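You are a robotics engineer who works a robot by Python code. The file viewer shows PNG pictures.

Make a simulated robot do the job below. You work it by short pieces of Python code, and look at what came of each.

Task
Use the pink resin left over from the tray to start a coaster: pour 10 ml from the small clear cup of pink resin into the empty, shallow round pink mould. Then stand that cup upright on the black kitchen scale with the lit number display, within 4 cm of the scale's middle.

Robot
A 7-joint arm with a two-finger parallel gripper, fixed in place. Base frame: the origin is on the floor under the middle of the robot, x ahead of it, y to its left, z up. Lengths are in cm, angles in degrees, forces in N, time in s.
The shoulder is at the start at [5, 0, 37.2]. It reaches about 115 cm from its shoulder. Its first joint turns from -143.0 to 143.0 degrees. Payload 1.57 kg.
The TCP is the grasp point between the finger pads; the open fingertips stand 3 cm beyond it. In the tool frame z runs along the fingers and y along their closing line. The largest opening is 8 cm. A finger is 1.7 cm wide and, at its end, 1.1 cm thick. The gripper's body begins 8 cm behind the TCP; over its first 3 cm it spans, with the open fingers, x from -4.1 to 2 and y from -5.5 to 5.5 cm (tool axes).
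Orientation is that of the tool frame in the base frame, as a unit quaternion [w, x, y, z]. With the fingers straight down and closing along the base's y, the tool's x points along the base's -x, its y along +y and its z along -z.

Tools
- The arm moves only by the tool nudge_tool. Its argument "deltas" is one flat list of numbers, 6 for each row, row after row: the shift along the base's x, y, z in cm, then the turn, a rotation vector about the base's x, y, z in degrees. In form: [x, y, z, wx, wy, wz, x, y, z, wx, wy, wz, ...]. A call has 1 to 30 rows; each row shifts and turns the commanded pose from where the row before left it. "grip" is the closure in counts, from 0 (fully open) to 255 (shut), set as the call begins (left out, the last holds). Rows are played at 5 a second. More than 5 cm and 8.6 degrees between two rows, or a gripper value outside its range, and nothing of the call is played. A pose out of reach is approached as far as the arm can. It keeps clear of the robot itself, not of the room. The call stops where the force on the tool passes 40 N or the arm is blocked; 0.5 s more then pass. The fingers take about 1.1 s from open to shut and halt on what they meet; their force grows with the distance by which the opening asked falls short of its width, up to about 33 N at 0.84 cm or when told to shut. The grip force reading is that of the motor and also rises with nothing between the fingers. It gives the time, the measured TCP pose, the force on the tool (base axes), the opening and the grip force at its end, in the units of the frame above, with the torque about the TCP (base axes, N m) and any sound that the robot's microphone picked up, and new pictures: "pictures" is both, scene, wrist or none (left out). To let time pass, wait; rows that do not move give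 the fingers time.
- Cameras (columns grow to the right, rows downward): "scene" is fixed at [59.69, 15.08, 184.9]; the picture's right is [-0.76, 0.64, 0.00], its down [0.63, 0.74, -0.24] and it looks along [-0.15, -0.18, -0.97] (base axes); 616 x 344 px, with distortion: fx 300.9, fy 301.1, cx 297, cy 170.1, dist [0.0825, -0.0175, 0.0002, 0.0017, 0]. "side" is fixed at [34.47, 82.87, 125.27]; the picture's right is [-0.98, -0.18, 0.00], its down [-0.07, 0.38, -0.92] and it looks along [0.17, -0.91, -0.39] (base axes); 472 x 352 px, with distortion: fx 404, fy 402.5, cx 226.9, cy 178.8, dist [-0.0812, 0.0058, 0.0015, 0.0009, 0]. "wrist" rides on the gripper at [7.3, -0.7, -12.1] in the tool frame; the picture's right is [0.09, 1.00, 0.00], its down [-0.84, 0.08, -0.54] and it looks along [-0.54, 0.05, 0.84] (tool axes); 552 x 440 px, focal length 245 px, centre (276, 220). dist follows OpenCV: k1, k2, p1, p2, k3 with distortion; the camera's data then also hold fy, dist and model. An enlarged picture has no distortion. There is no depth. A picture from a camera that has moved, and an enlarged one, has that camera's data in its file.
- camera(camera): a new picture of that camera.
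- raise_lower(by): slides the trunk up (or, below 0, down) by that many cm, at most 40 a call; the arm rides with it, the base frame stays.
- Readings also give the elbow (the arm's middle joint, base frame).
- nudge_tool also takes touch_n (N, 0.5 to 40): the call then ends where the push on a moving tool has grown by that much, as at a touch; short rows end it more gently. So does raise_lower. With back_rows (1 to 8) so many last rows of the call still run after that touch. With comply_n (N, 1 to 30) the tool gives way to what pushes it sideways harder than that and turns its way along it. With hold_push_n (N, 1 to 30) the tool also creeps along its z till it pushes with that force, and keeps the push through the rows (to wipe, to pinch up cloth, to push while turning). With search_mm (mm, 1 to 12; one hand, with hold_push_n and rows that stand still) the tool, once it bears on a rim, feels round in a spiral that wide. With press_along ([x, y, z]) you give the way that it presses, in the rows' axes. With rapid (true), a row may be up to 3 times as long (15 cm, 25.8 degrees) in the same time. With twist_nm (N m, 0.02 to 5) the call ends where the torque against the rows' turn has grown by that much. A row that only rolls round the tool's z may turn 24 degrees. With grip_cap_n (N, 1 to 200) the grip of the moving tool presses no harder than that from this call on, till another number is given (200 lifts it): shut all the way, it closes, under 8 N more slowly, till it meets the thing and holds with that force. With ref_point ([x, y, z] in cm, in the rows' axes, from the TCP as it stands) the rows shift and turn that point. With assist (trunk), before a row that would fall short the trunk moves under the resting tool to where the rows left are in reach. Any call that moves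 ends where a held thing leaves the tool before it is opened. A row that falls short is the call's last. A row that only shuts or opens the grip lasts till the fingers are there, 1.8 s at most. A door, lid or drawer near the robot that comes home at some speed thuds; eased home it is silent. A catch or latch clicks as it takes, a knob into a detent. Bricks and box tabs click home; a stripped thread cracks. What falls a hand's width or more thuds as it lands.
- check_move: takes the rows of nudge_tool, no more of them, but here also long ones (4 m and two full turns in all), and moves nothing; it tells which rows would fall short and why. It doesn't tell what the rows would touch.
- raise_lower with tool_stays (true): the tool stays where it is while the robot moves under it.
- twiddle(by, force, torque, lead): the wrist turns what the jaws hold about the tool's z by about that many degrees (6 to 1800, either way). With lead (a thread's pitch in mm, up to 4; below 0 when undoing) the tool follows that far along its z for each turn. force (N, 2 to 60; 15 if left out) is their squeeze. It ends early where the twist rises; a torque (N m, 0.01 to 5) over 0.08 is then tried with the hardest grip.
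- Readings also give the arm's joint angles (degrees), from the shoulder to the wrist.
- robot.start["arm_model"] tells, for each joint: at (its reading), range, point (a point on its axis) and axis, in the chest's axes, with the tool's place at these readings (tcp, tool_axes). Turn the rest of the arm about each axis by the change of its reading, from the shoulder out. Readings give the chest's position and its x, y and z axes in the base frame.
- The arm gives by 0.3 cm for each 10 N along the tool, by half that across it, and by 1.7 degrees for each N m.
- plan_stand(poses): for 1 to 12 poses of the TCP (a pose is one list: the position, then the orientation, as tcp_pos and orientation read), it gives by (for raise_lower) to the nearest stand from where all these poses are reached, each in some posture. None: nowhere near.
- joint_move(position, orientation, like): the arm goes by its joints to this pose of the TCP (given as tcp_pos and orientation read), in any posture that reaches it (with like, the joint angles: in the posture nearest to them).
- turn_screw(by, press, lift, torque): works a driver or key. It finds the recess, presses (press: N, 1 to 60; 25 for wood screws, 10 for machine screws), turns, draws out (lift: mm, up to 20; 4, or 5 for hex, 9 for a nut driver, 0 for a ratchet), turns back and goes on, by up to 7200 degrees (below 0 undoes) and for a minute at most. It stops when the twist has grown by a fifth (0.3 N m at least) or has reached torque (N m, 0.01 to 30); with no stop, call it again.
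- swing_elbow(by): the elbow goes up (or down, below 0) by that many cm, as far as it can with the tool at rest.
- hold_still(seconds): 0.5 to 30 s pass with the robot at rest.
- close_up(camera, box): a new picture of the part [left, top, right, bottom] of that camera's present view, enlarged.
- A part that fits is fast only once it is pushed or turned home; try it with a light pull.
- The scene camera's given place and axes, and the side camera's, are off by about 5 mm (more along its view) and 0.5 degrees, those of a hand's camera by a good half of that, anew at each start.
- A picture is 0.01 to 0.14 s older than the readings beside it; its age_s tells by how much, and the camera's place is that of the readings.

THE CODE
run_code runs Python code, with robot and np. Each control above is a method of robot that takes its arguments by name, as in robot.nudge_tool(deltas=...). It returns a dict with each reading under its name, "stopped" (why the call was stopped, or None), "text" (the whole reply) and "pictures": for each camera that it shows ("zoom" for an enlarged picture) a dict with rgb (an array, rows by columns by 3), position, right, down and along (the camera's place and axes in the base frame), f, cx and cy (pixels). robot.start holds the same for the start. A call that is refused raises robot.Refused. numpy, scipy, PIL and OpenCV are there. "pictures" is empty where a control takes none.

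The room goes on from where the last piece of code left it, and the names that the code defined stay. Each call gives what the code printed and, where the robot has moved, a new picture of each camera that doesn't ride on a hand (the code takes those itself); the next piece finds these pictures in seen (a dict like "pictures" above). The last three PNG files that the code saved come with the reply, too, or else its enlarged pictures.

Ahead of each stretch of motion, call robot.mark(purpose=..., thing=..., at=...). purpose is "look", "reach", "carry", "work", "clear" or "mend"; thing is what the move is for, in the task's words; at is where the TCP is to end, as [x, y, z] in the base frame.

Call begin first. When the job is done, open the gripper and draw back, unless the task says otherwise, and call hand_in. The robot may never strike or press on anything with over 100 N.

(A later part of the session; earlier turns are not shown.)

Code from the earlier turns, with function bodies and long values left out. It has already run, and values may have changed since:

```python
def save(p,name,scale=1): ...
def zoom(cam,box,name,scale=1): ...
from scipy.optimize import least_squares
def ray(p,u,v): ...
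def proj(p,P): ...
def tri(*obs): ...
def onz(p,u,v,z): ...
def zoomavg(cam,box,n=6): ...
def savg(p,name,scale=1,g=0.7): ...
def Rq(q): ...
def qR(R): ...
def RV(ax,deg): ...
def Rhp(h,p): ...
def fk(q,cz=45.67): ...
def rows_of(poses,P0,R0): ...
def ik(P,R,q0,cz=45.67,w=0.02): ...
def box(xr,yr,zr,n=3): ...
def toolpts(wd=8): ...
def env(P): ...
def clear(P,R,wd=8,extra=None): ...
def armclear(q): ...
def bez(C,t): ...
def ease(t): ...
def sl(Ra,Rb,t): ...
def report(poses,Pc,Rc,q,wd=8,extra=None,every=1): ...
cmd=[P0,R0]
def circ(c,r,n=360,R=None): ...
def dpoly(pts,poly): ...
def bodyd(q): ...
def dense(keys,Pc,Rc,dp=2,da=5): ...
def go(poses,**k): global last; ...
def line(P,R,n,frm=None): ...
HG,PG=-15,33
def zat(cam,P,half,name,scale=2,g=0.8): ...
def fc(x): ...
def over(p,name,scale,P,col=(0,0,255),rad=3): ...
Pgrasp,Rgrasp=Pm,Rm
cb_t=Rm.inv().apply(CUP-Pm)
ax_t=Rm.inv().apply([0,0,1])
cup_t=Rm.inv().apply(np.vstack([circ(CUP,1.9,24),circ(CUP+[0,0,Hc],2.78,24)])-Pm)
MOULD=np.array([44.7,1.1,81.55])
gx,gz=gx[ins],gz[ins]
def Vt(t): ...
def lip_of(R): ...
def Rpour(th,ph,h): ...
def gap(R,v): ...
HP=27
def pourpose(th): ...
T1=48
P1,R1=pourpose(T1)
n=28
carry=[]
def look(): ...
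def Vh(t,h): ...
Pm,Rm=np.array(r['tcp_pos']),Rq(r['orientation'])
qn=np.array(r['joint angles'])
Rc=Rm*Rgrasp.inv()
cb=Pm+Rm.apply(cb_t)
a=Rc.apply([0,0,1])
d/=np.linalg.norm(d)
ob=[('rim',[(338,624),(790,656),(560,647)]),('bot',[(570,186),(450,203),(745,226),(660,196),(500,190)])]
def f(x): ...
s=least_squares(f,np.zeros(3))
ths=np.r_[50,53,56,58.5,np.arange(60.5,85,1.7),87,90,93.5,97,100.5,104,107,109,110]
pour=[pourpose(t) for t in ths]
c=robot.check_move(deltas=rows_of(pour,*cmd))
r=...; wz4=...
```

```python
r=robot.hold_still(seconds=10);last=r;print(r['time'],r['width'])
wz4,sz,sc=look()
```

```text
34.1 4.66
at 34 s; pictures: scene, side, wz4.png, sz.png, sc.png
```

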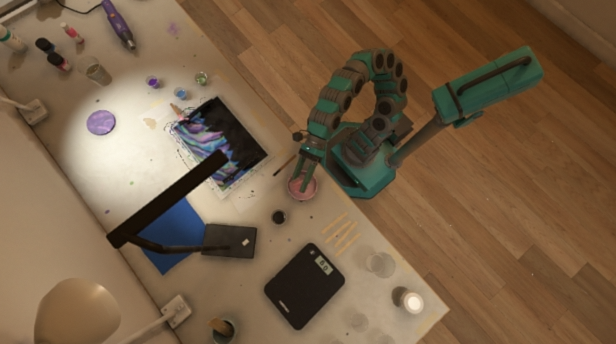

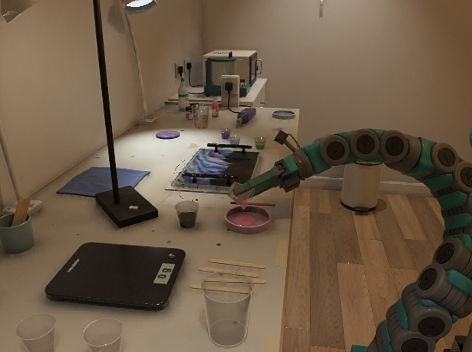

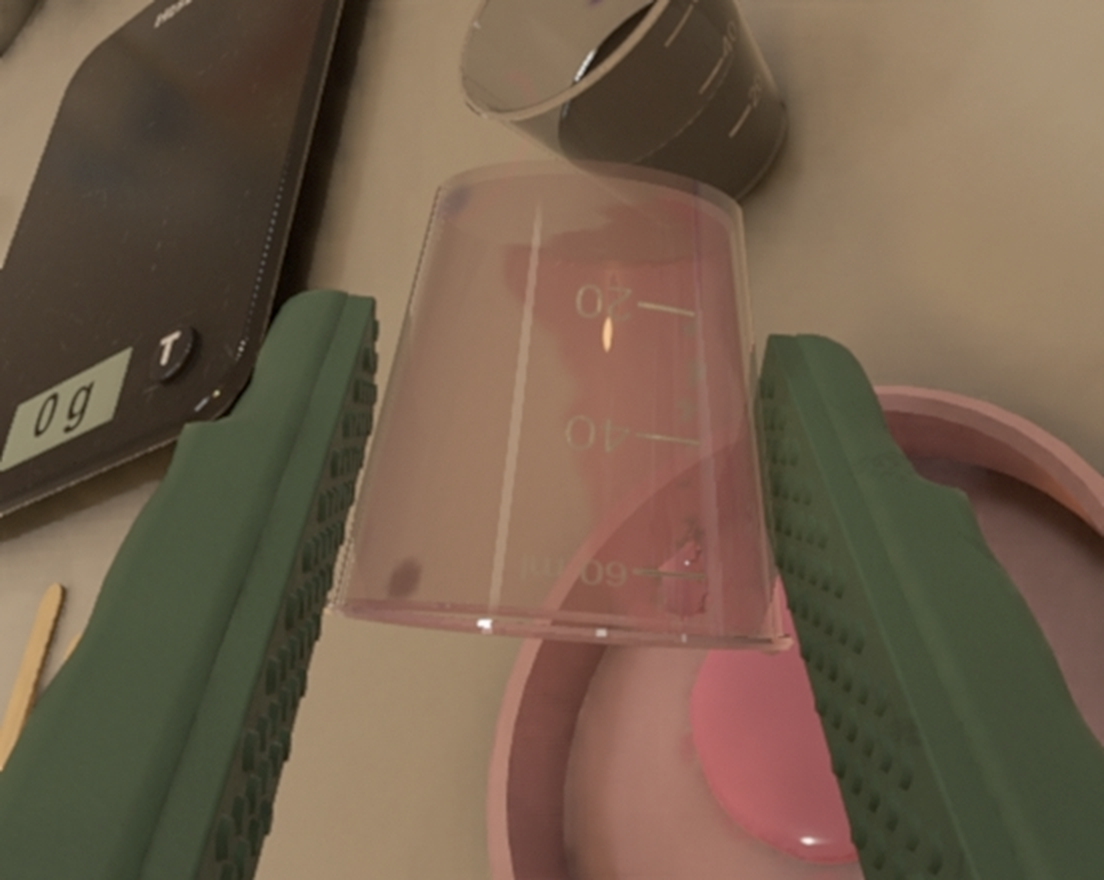

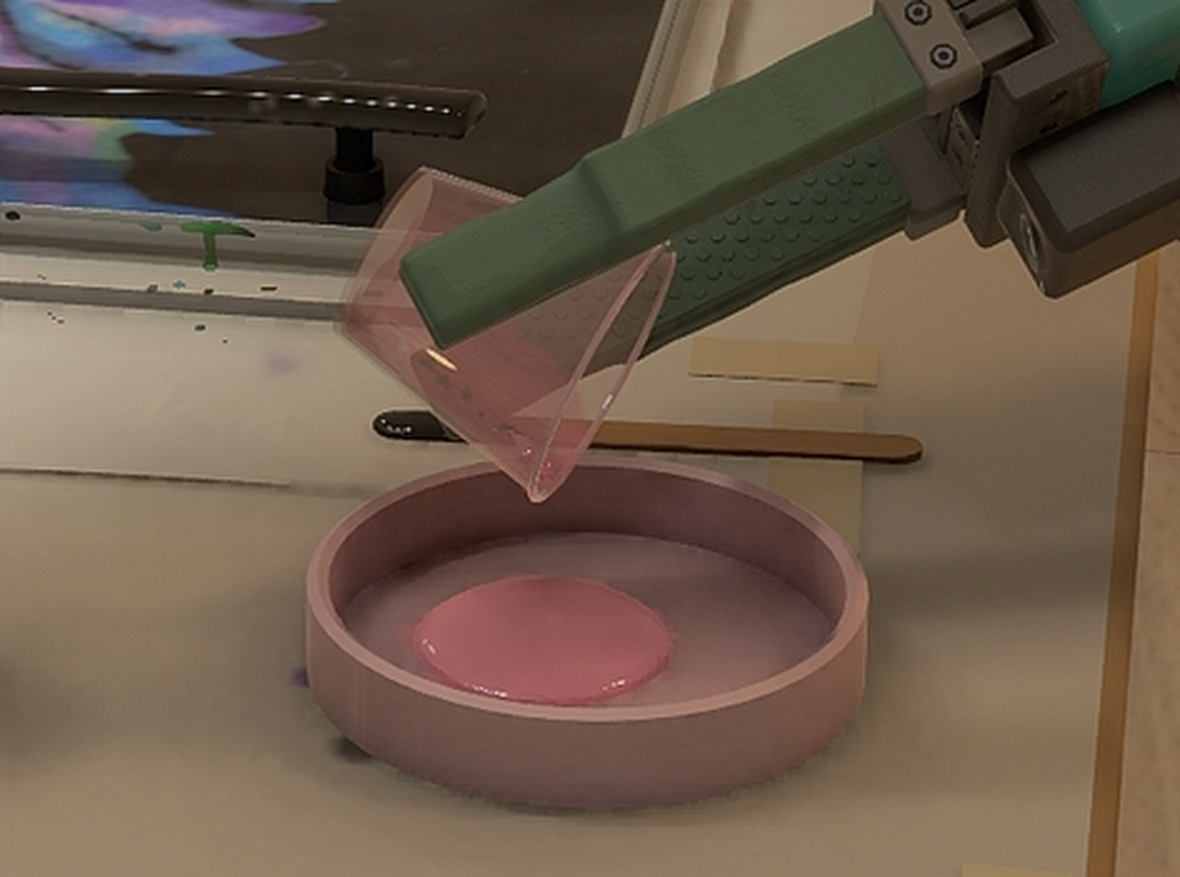

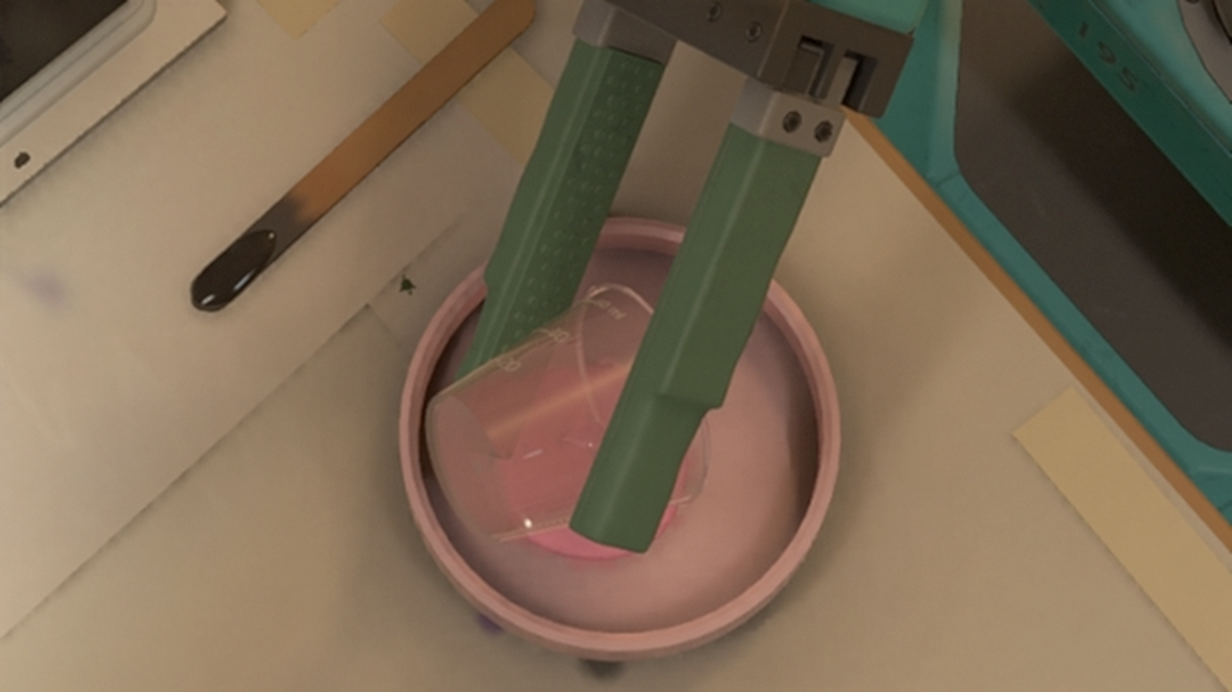

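```python
r=robot.hold_still(seconds=6);last=r;print(r['time'],r['width'])
wz4,sz,sc=look()
sz2=zat('side',MOULD+[1,0,1],18,'sz2.png',2.5)
```

```text
40.4 4.66
at 40 s; pictures: scene, side, sz.png, sc.png, sz2.png
```

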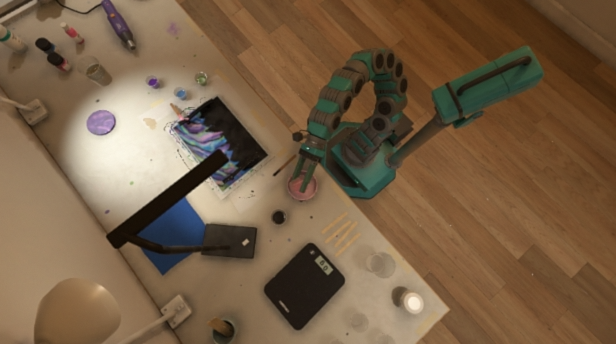

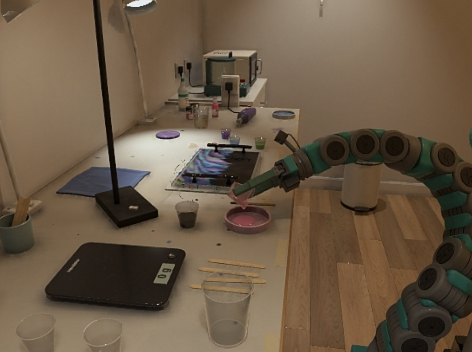

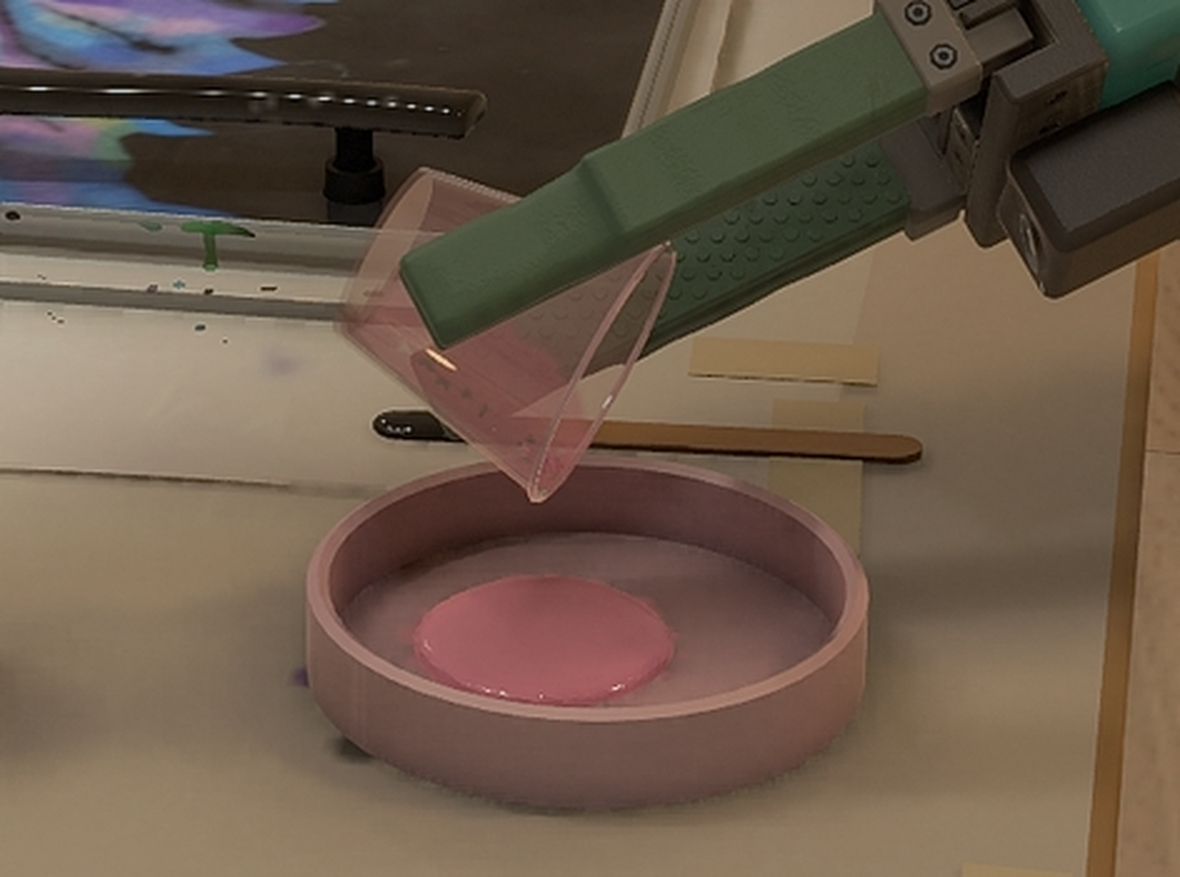

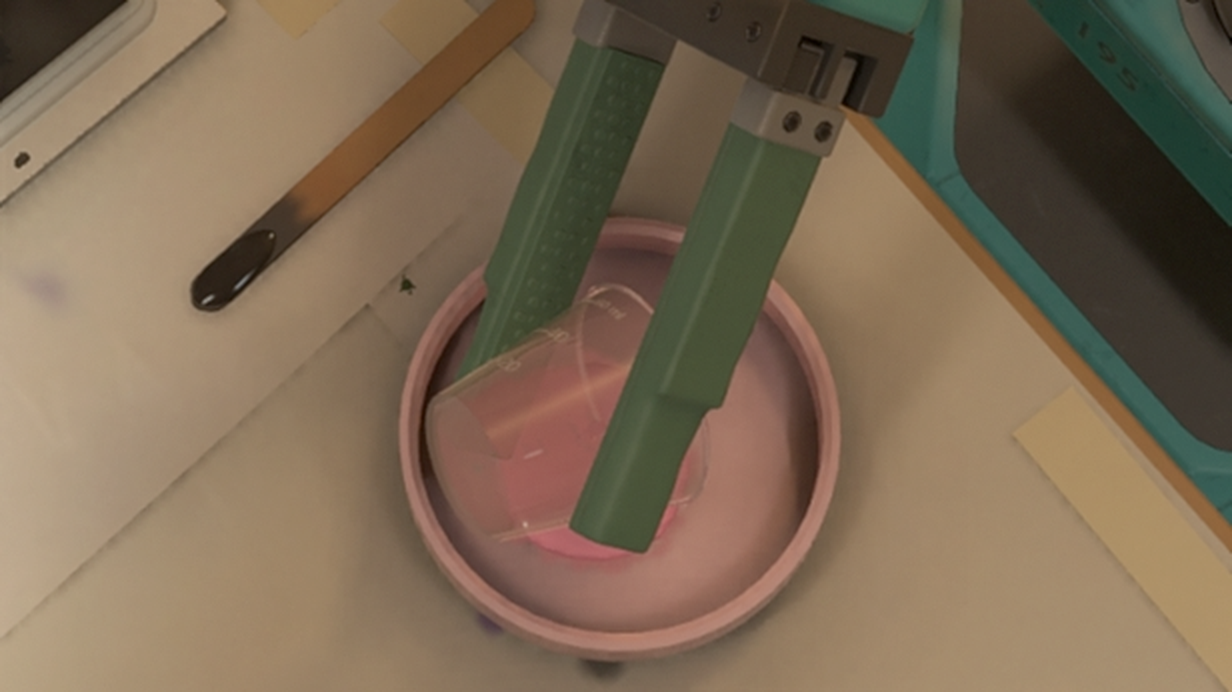

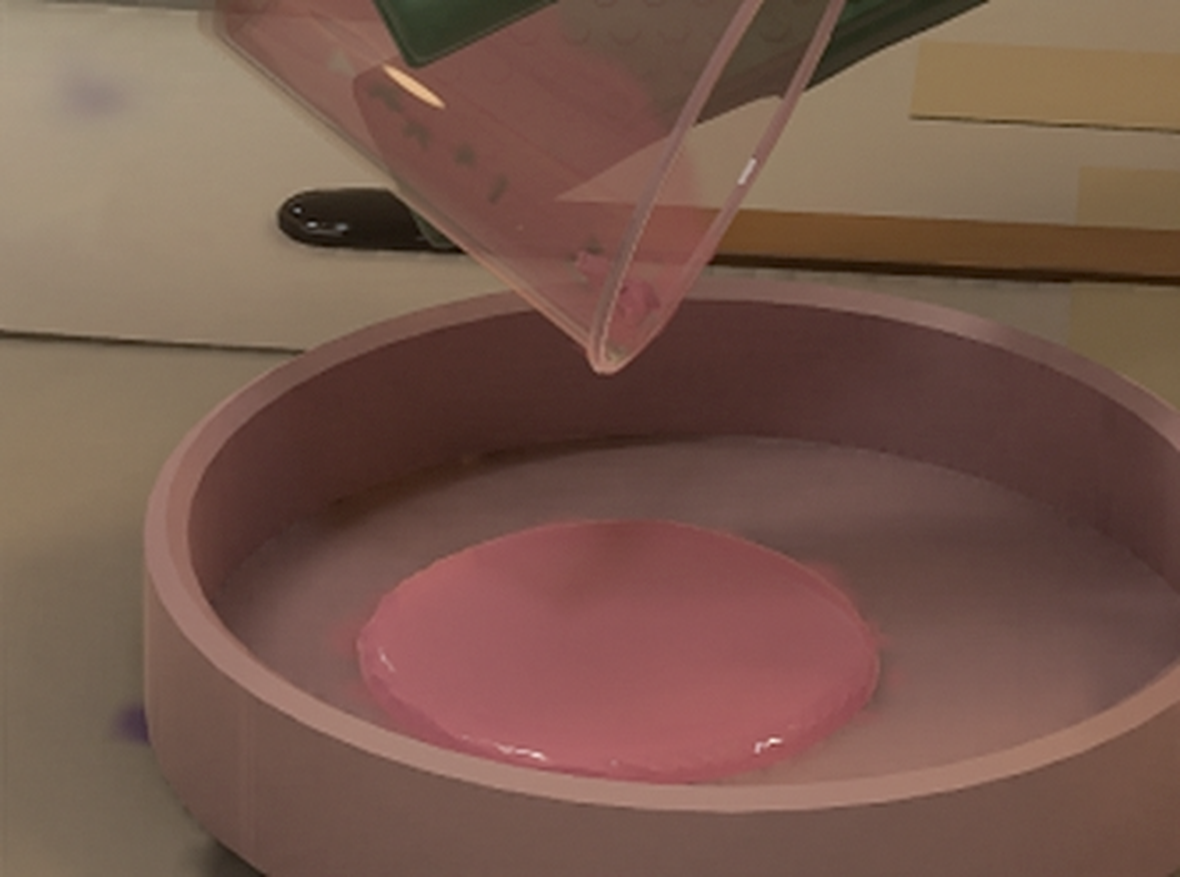

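```python
qn=np.array(r['joint angles'])
SCALE=np.array([65.6,26.3,81.68]);HS=30
Rs=Rhp(HS,PG);Ps=SCALE-Rs.apply(cb_t);Pa=Ps+[0,0,1.2]
back=[pourpose(t) for t in (108.5,105,100,94.5,89,83.5,78,72.5,67,61.5)]
Pb=back[-1][0];n=20
for i in range(1,n+1):
    s_=i/n;k=min(i/14,1);th=61.5*(1-(1.35*k+0.3*k*k-0.65*k**3))
    back.append((bez([Pb,Pb+[-1,0,5],Pa+[-6,-8,7],Pa+[0,0,4],Pa],ease(s_)),Rpour(max(th,0),60,HP+(HS-HP)*ease(s_))))
report(back,*cmd,qn,5.0,cup_t,every=2)
q=qn;o=[]
for P,R in back: q,e=ik(P,R,q,w=0.01);o.append(bodyd(q))
cl=min(min(clear(P,R,5,cup_t).values()) for P,R in back)
c=robot.check_move(deltas=rows_of(back,*cmd));print(min(o),cl,c['text'])
if 'every row' in c['text'] and min(o)>12 and cl>1.0:
    robot.mark(purpose='carry',thing='small clear cup to the black kitchen scale',at=[float(x) for x in Ps])
    r=go(back)
    wz5=zat('wrist',SCALE+[0,0,2.5],90,'wz5.png');sz=zat('side',SCALE+[0,0,3],34,'sz.png',2.5,0.55);sc=zat('scene',SCALE,52,'sc.png',2,0.7)
```

```text
n 30 max step 3.82 8.24
0 [45.33  0.11 87.53] [  -0.  -10.   22.   26.  -17.   14. -155.] 0.0 {'fing': 1.8, 'body': 4.5, 'cam': 15.3, 'cup': 2.3} 17.3
2 [45.78 -0.13 87.67] [  -2.   -9.   19.   25.  -12.   17. -148.] 0.0 {'fing': 1.7, 'body': 5.4, 'cam': 15.5, 'cup': 2.5} 18.5
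4 [46.25 -0.54 87.75] [  -2.   -8.   15.   23.   -6.   19. -139.] 0.0 {'fing': 1.5, 'body': 6.6, 'cam': 15.3, 'cup': 2.9} 19.9
6 [46.54 -1.05 87.9 ] [  -1.   -6.   13.   21.   -2.   22. -128.] 0.0 {'fing': 1.6, 'body': 7.9, 'cam': 14.4, 'cup': 3.2} 21.0
8 [46.64 -1.61 87.93] [   2.   -5.   11.   20.    3.   23. -117.] 0.0 {'fing': 1.6, 'body': 8.8, 'cam': 13.2, 'cup': 2.8} 21.8
10 [46.58 -1.89 88.06] [   5.   -5.   10.   20.    7.   25. -105.] 0.0 {'fing': 1.7, 'body': 9.2, 'cam': 12.2, 'cup': 2.6} 22.6
12 [46.65 -1.48 89.03] [  8.  -4.   7.  18.  13.  27. -90.] 0.0 {'fing': 2.9, 'body': 10.7, 'cam': 12.3, 'cup': 3.3} 24.1
14 [47.72  0.53 90.39] [ 10.  -3.   5.  17.  19.  27. -73.] 0.0 {'fing': 4.7, 'body': 12.5, 'cam': 12.6, 'cup': 4.6} 25.4
16 [50.41  4.89 91.49] [ 10.  -2.   1.  17.  26.  27. -57.] 0.0 {'fing': 6.4, 'body': 12.2, 'cam': 12.7, 'cup': 6.4} 25.9
18 [54.36 10.94 91.87] [  7.  -1.  -2.  16.  32.  24. -42.] 0.0 {'fing': 6.9, 'body': 14.6, 'cam': 10.3, 'cup': 8.3} 25.4
20 [58.52 17.1  91.37] [  5.   0.  -6.  16.  37.  22. -31.] 0.0 {'fing': 7.1, 'body': 14.3, 'cam': 9.4, 'cup': 6.1} 24.0
22 [61.81 21.84 90.19] [  3.   2.  -8.  15.  40.  20. -25.] 0.0 {'fing': 6.2, 'body': 11.3, 'cam': 9.3, 'cup': 5.1} 22.2
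24 [63.74 24.55 88.68] [  2.   3. -10.  14.  41.  20. -22.] 0.0 {'fing': 4.7, 'body': 9.8, 'cam': 7.7, 'cup': 3.6} 20.4
26 [64.49 25.58 87.31] [  1.   3. -10.  15.  42.  19. -23.] 0.0 {'fing': 3.4, 'body': 8.4, 'cam': 6.3, 'cup': 2.2} 19.3
28 [64.62 25.75 86.48] [  1.   3. -10.  15.  42.  18. -24.] 0.0 {'fing': 2.5, 'body': 7.6, 'cam': 5.5, 'cup': 1.4} 18.5
29 [64.62 25.76 86.37] [  0.   3. -10.  15.  42.  18. -24.] 0.0 {'fing': 2.4, 'body': 7.4, 'cam': 5.4, 'cup': 1.3} 18.4
12.6 1.3 every row is in reach
time: 47.5
tcp_pos: [64.6, 25.8, 86.51]
orientation: [0.461, -0.226, 0.85, 0.121]
wrist_force: [-0.5, 0.2, -0.4]
wrist_torque: [0.03, -0.04, -0.04]
width: 4.66
grasp_force: 6.0
joint angles: [0.7, 3.0, -10.3, 15.2, 41.8, 18.3, -23.3]
elbow: [22.77, 10.04, 95.82]
joints allow a turn about the tool's z of: [200.0, -160.0]
trunk travel left (down, up): [-9.2, 11.8]
chest position: [0.07, -0.01, 45.6]
chest axes: [[1.0, 0.0, -0.001], [0.0, 1.0, -0.0017], [0.001, 0.0017, 1.0]]
err [-0.02  0.04  0.14] [-0.18  0.01 -0.3 ]
at 48 s; pictures: scene, side, wz5.png, sz.png, sc.png
```

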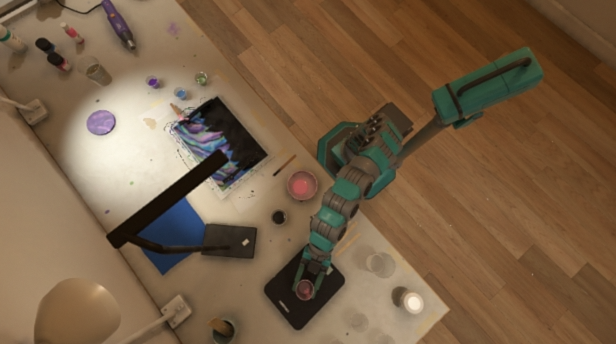

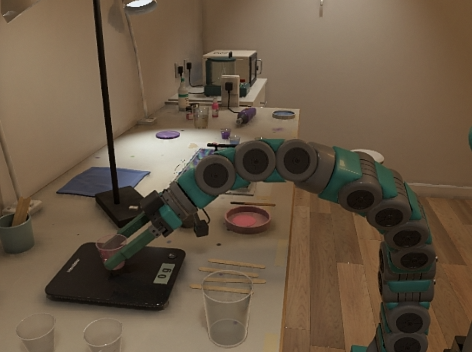

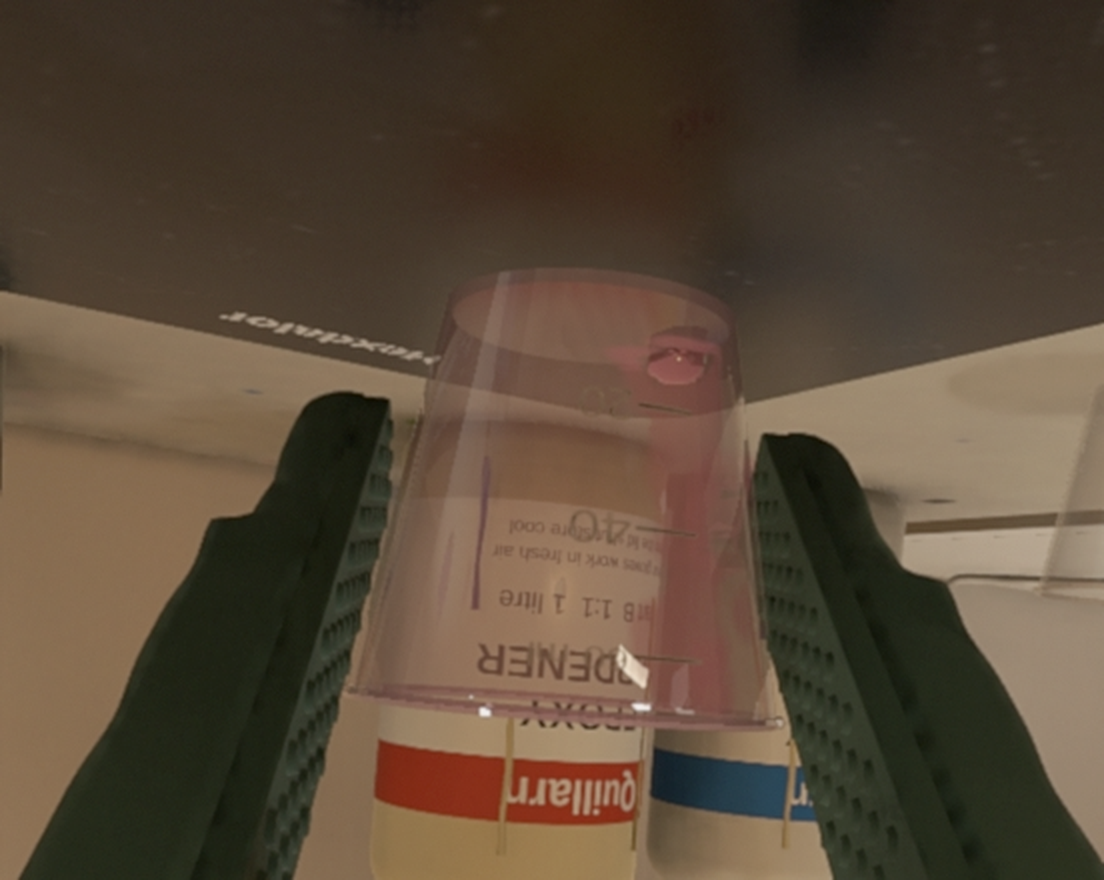

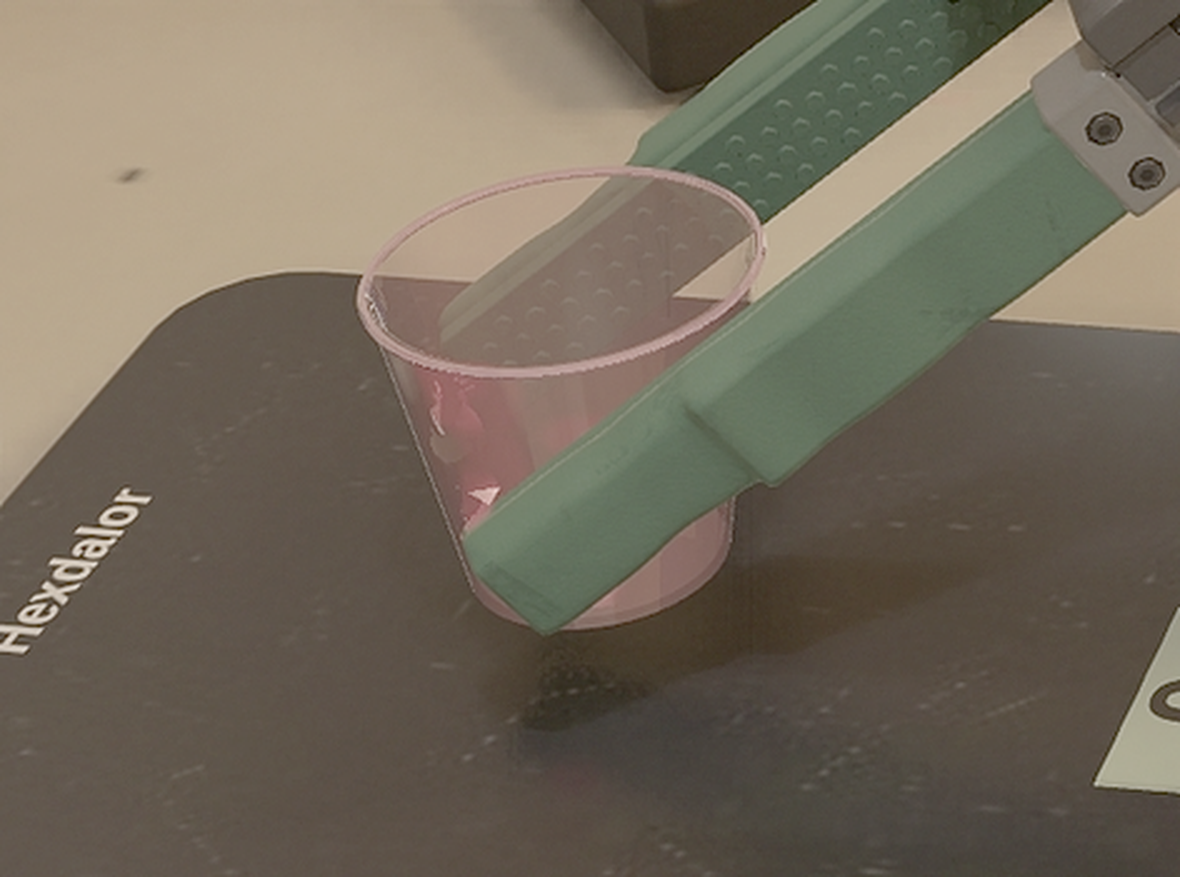

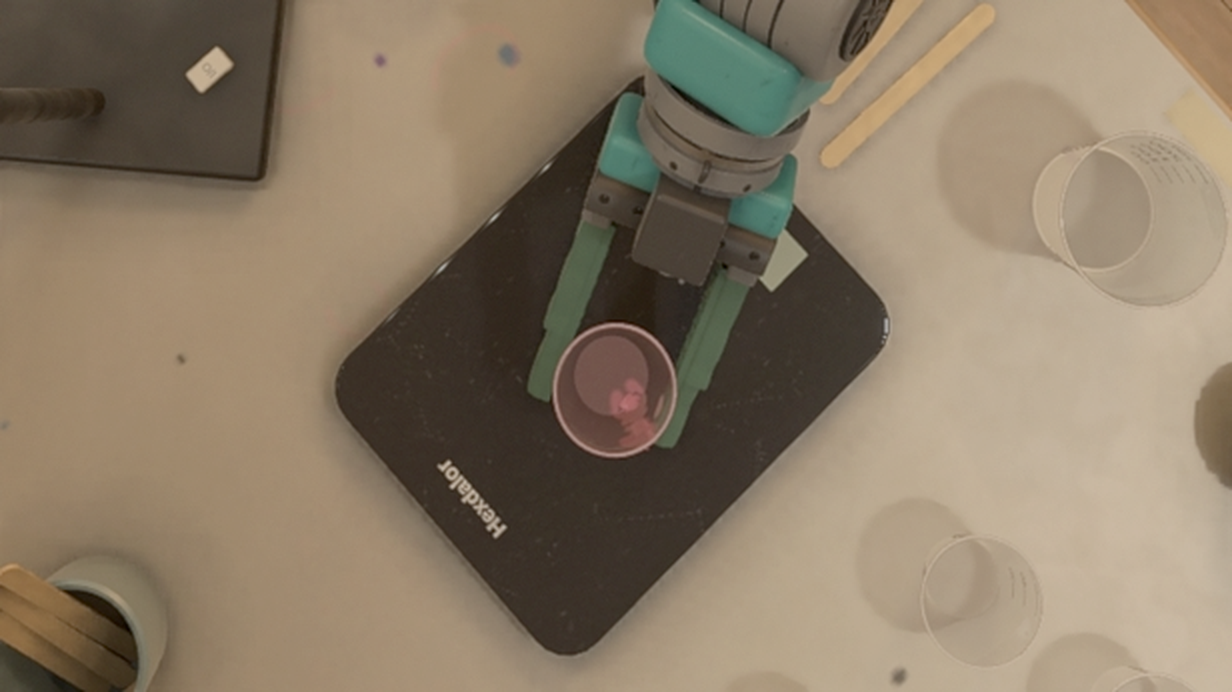

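```python
robot.mark(purpose='carry',thing='small clear cup onto the black kitchen scale',at=[float(x) for x in Ps])
dz=np.r_[0.25,0.55,0.8,np.arange(0.95,2.0,0.1)]
r=go([(Pa-[0,0,d],Rs) for d in dz],touch_n=1.5)
wz5=zat('wrist',SCALE+[0,0,2.5],90,'wz5.png');sz=zat('side',SCALE+[-4,0,2],50,'sz.png',2.5,0.55)
```

```text
time: 50.6
tcp_pos: [64.71, 25.87, 85.11]
orientation: [0.46, -0.225, 0.85, 0.121]
wrist_force: [-0.2, -0.1, 1.3]
wrist_torque: [0.03, -0.01, -0.03]
width: 4.66
grasp_force: 6.3
joint angles: [-0.6, 2.9, -10.1, 16.1, 42.1, 17.4, -24.9]
elbow: [22.93, 10.06, 95.49]
joints allow a turn about the tool's z of: [200.0, -170.0]
trunk travel left (down, up): [-9.2, 11.8]
chest position: [0.07, -0.01, 45.6]
chest axes: [[1.0, 0.0, -0.001], [0.0, 1.0, -0.0017], [0.001, 0.0017, 1.0]]
stopped in row 10: the force on the tool changed by as much as was asked; the commanded pose now lies on the row's line, as far along as the tool got
err [0.09 0.11 0.69] [-0.15  0.12 -0.39]
at 51 s; pictures: scene, side, wz5.png, sz.png
```

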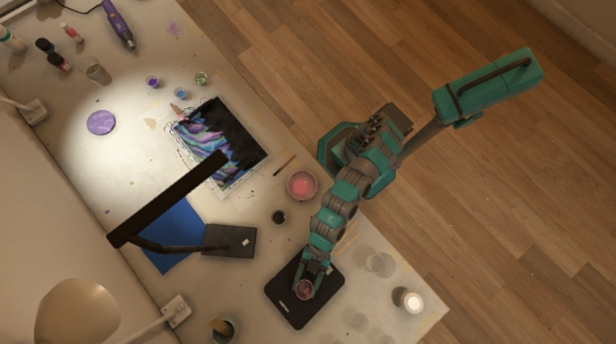

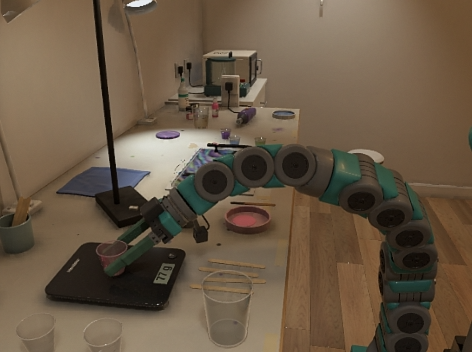

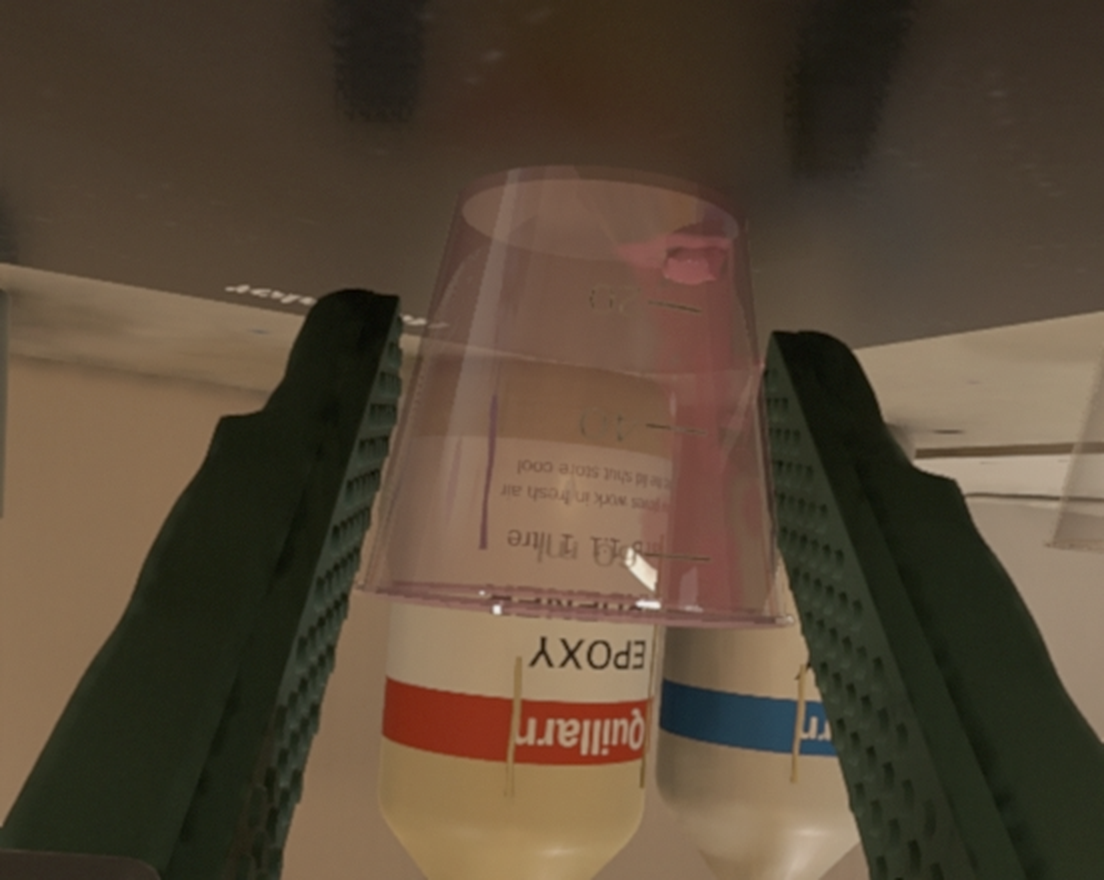

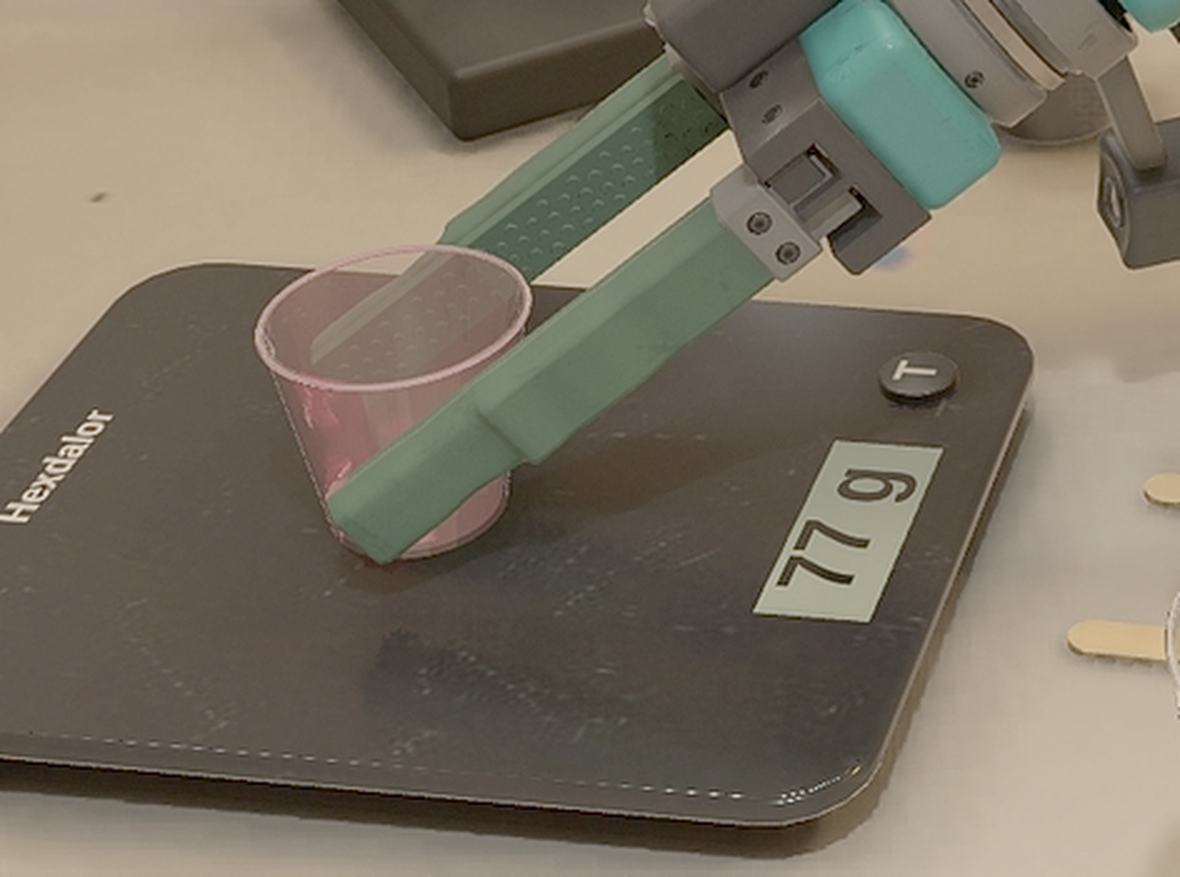

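```python
qn=np.array(r['joint angles'])
Pe=cmd[0]-cmd[1].apply([0,0,12])+[0,0,4]
out=[(bez([cmd[0],cmd[0]-cmd[1].apply([0,0,7]),Pe],ease(i/9)),cmd[1]) for i in range(1,10)]
q=qn;o=[]
for P,R in out: q,e=ik(P,R,q,w=0.01);o.append(bodyd(q))
c=robot.check_move(deltas=rows_of(out,*cmd));print(Pe,o,c['text'])
robot.mark(purpose='clear',thing='small clear cup on the scale',at=[float(x) for x in Pe])
r=go([(cmd[0],cmd[1])],grip=0)
if r['width']>7.5 and 'every row' in c['text']:
    r=go(out)
sz=zoom('side',[35,185,285,325],'sz.png',2.5);sc=zat('scene',SCALE,52,'sc.png',2,0.7);sm=zoom('scene',[165,90,345,230],'sm.png',2)
```

```text
[55.97 20.91 95.68] [15.9, 15.5, 14.5, 13.6, 12.9, 12.3, 12.0, 12.0, 12.0] every row is in reach
time: 51.5
tcp_pos: [64.72, 25.86, 85.02]
orientation: [0.46, -0.226, 0.85, 0.121]
wrist_force: [0.1, -0.4, 0.5]
mean force: [-0.04, -0.14, 0.52]
wrist_torque: [0.01, -0.04, 0.01]
width: 7.97
grasp_force: 0.1
joint angles: [-0.6, 2.9, -10.1, 16.1, 42.1, 17.4, -24.9]
elbow: [22.68, 10.25, 95.9]
joints allow a turn about the tool's z of: [200.0, -170.0]
trunk travel left (down, up): [-9.2, 11.8]
chest position: [0.07, -0.01, 45.6]
chest axes: [[1.0, 0.0, -0.0011], [0.0, 1.0, -0.0018], [0.0011, 0.0018, 1.0]]
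err [ 0.01 -0.01 -0.09] [-0.05 -0.01  0.1 ]
time: 53.8
tcp_pos: [56.0, 20.93, 95.86]
orientation: [0.46, -0.228, 0.849, 0.121]
wrist_force: [0.0, -0.1, 0.1]
wrist_torque: [0.02, -0.04, 0.03]
width: 7.97
grasp_force: 0.0
joint angles: [4.5, 0.4, -6.9, 13.2, 38.2, 23.9, -20.9]
elbow: [15.67, 6.44, 99.7]
joints allow a turn about the tool's z of: [200.0, -160.0]
trunk travel left (down, up): [-9.2, 11.8]
chest position: [0.05, -0.02, 45.6]
chest axes: [[1.0, 0.0, -0.0006], [0.0, 1.0, -0.0015], [0.0006, 0.0015, 1.0]]
err [0.03 0.02 0.18] [-0.14 -0.09  0.32]
sz.png 743.2 363.9 30.8 (351, 472, 3)
sm.png 749.2 410.6 197.9 (346, 616, 3)
at 54 s; pictures: scene, side, sz.png, sc.png, sm.png
```

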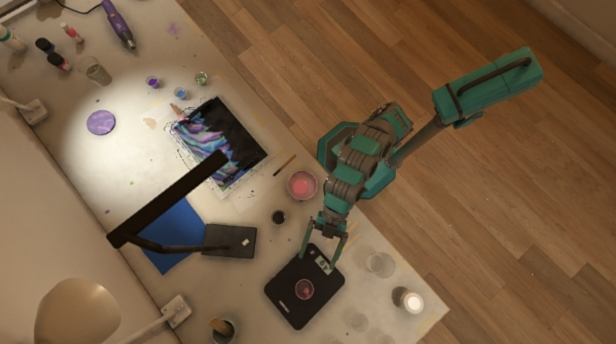

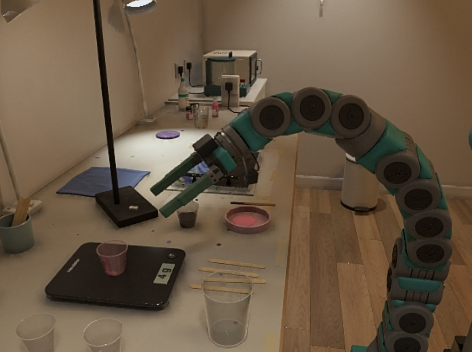

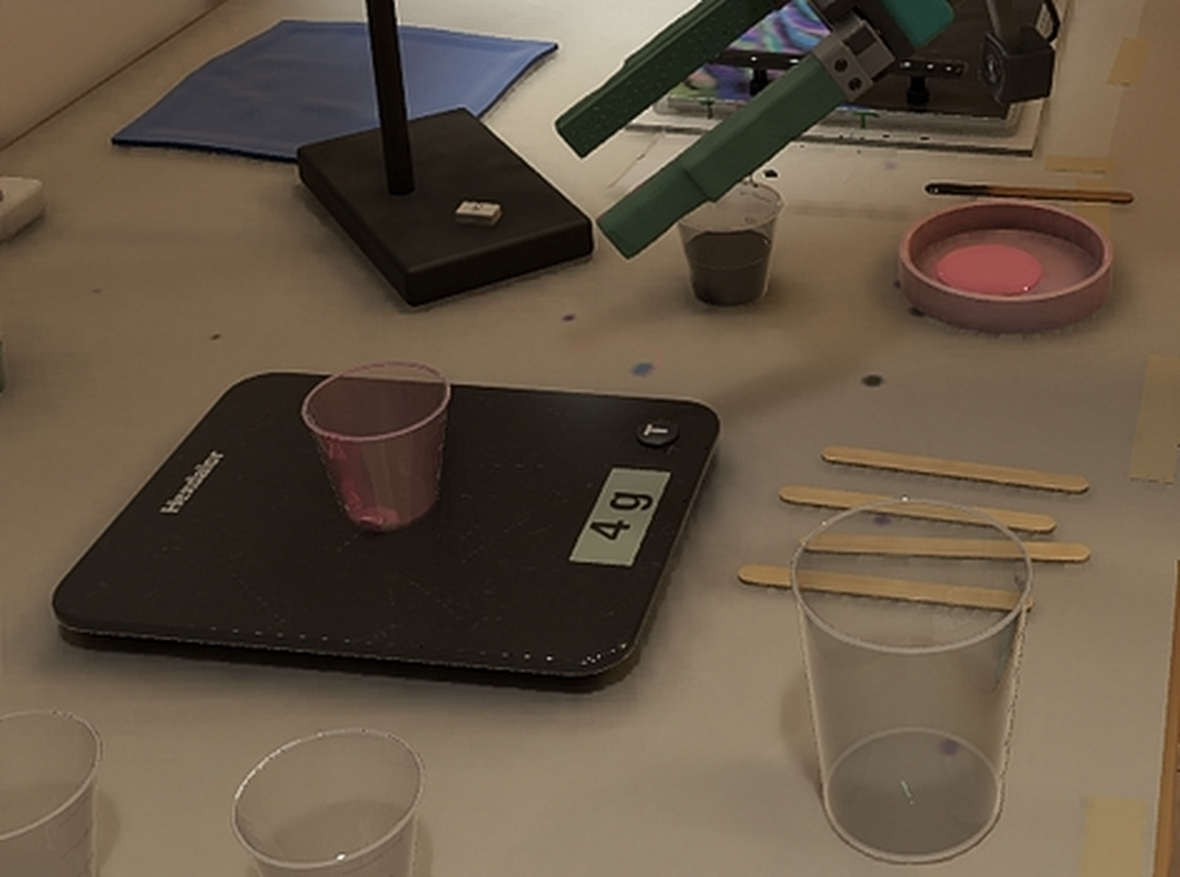

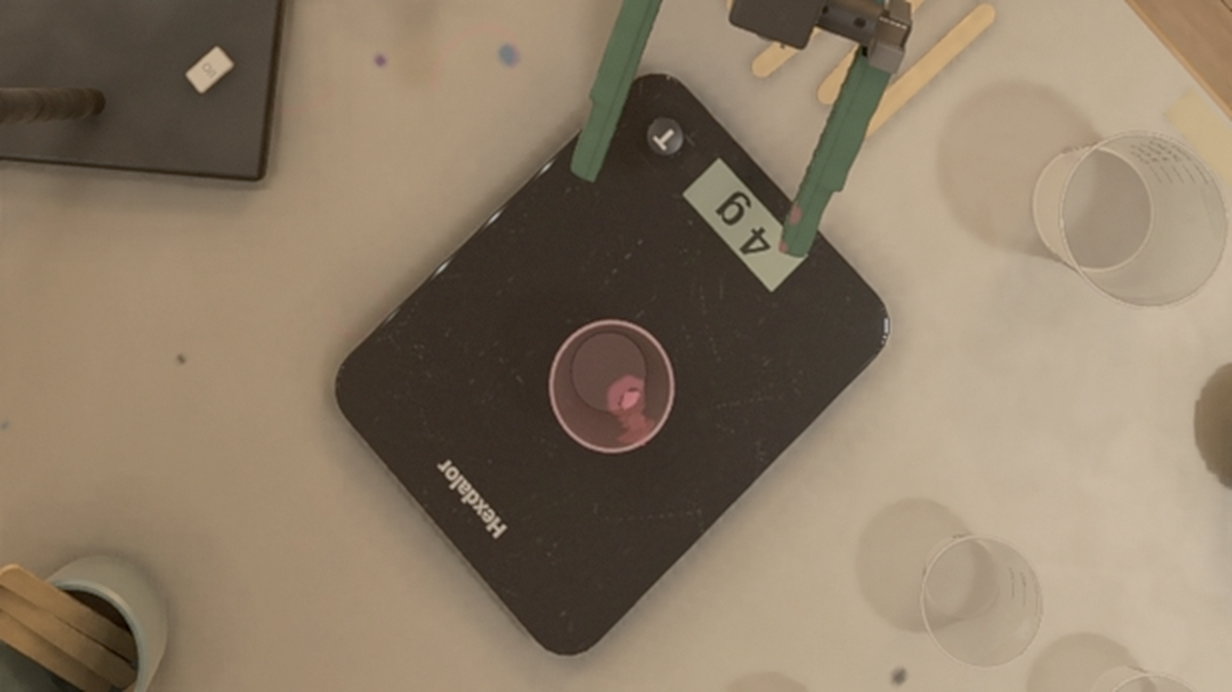

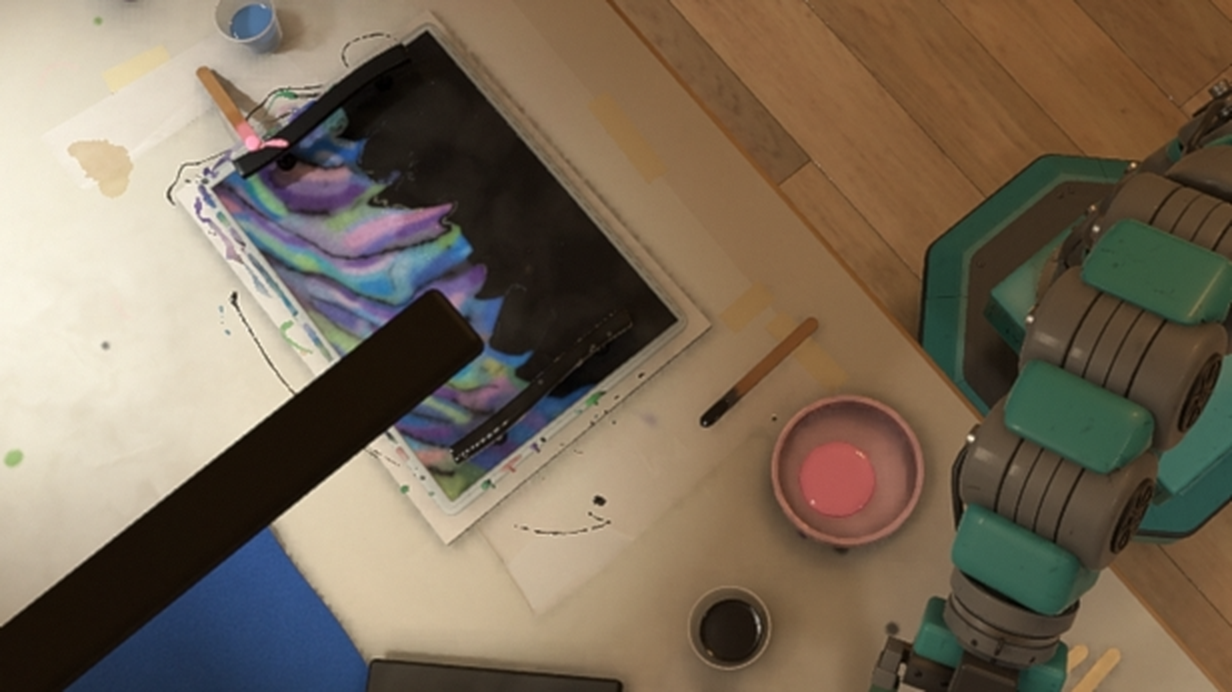

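```python
cc=onz(sc,609/2,372/2,81.6);mid=np.array([65.96,26.19,81.6]);print(cc,np.linalg.norm(cc-mid))
Pm,Rm=np.array(r['tcp_pos']),Rq(r['orientation'])
f1=zat('scene',Pm+Rm.apply([0,4,1]),14,'f1.png',1.5)
f2=zat('wrist',Pm+Rm.apply([0,2,2]),80,'f2.png',1.5,0.6)
f3=zoom('scene',[275,165,330,205],'f3.png',1.5)
```

```text
[66.57 26.65 81.6 ] 0.7618161286218879
f3.png 2611.2 260.4 44.3 (346, 616, 3)
at 54 s; pictures: f1.png, f2.png, f3.png
```

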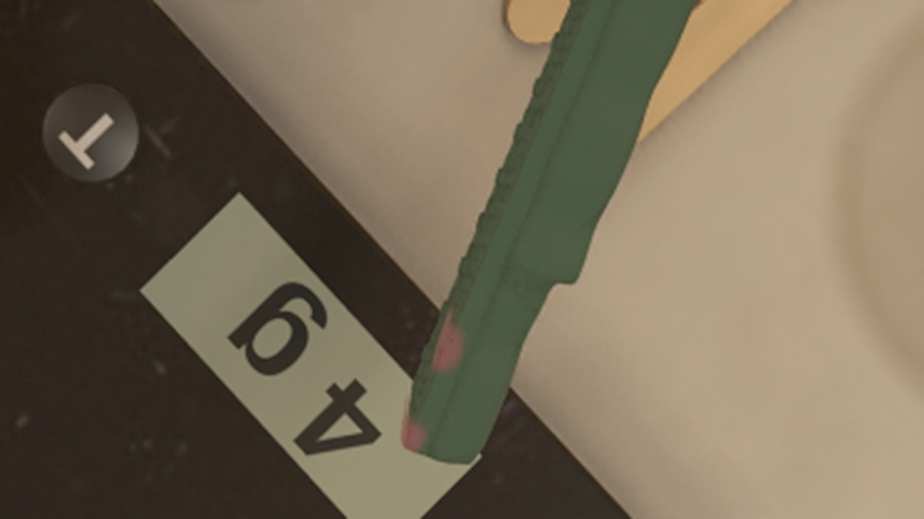

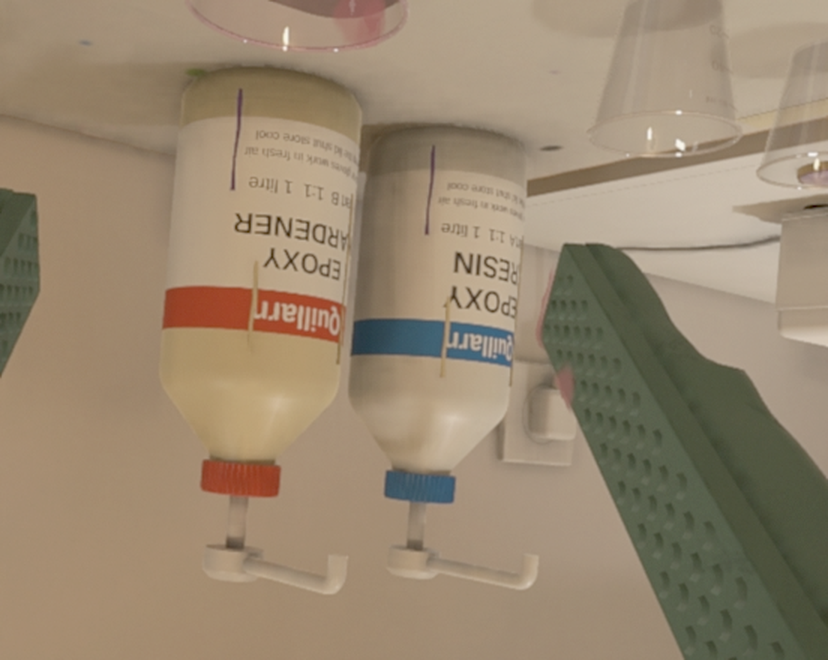

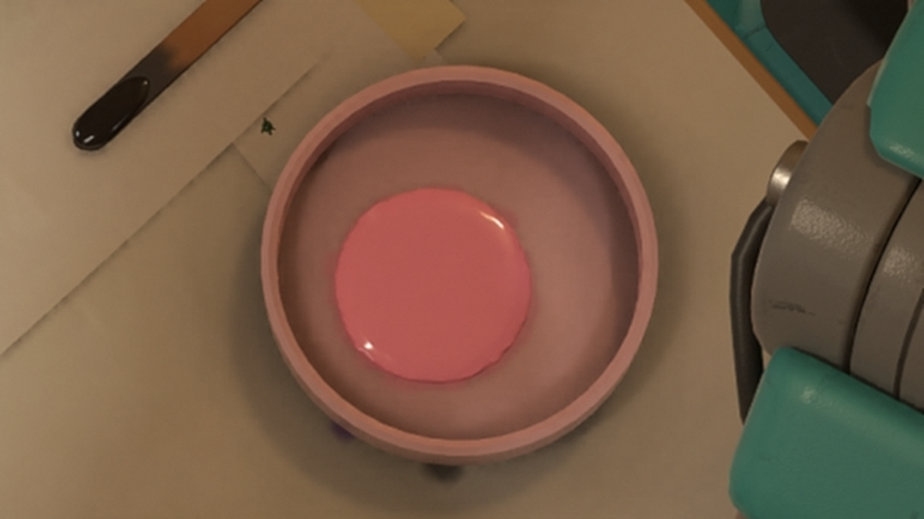

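Request:
hand_in()

```text
Handed in.
```

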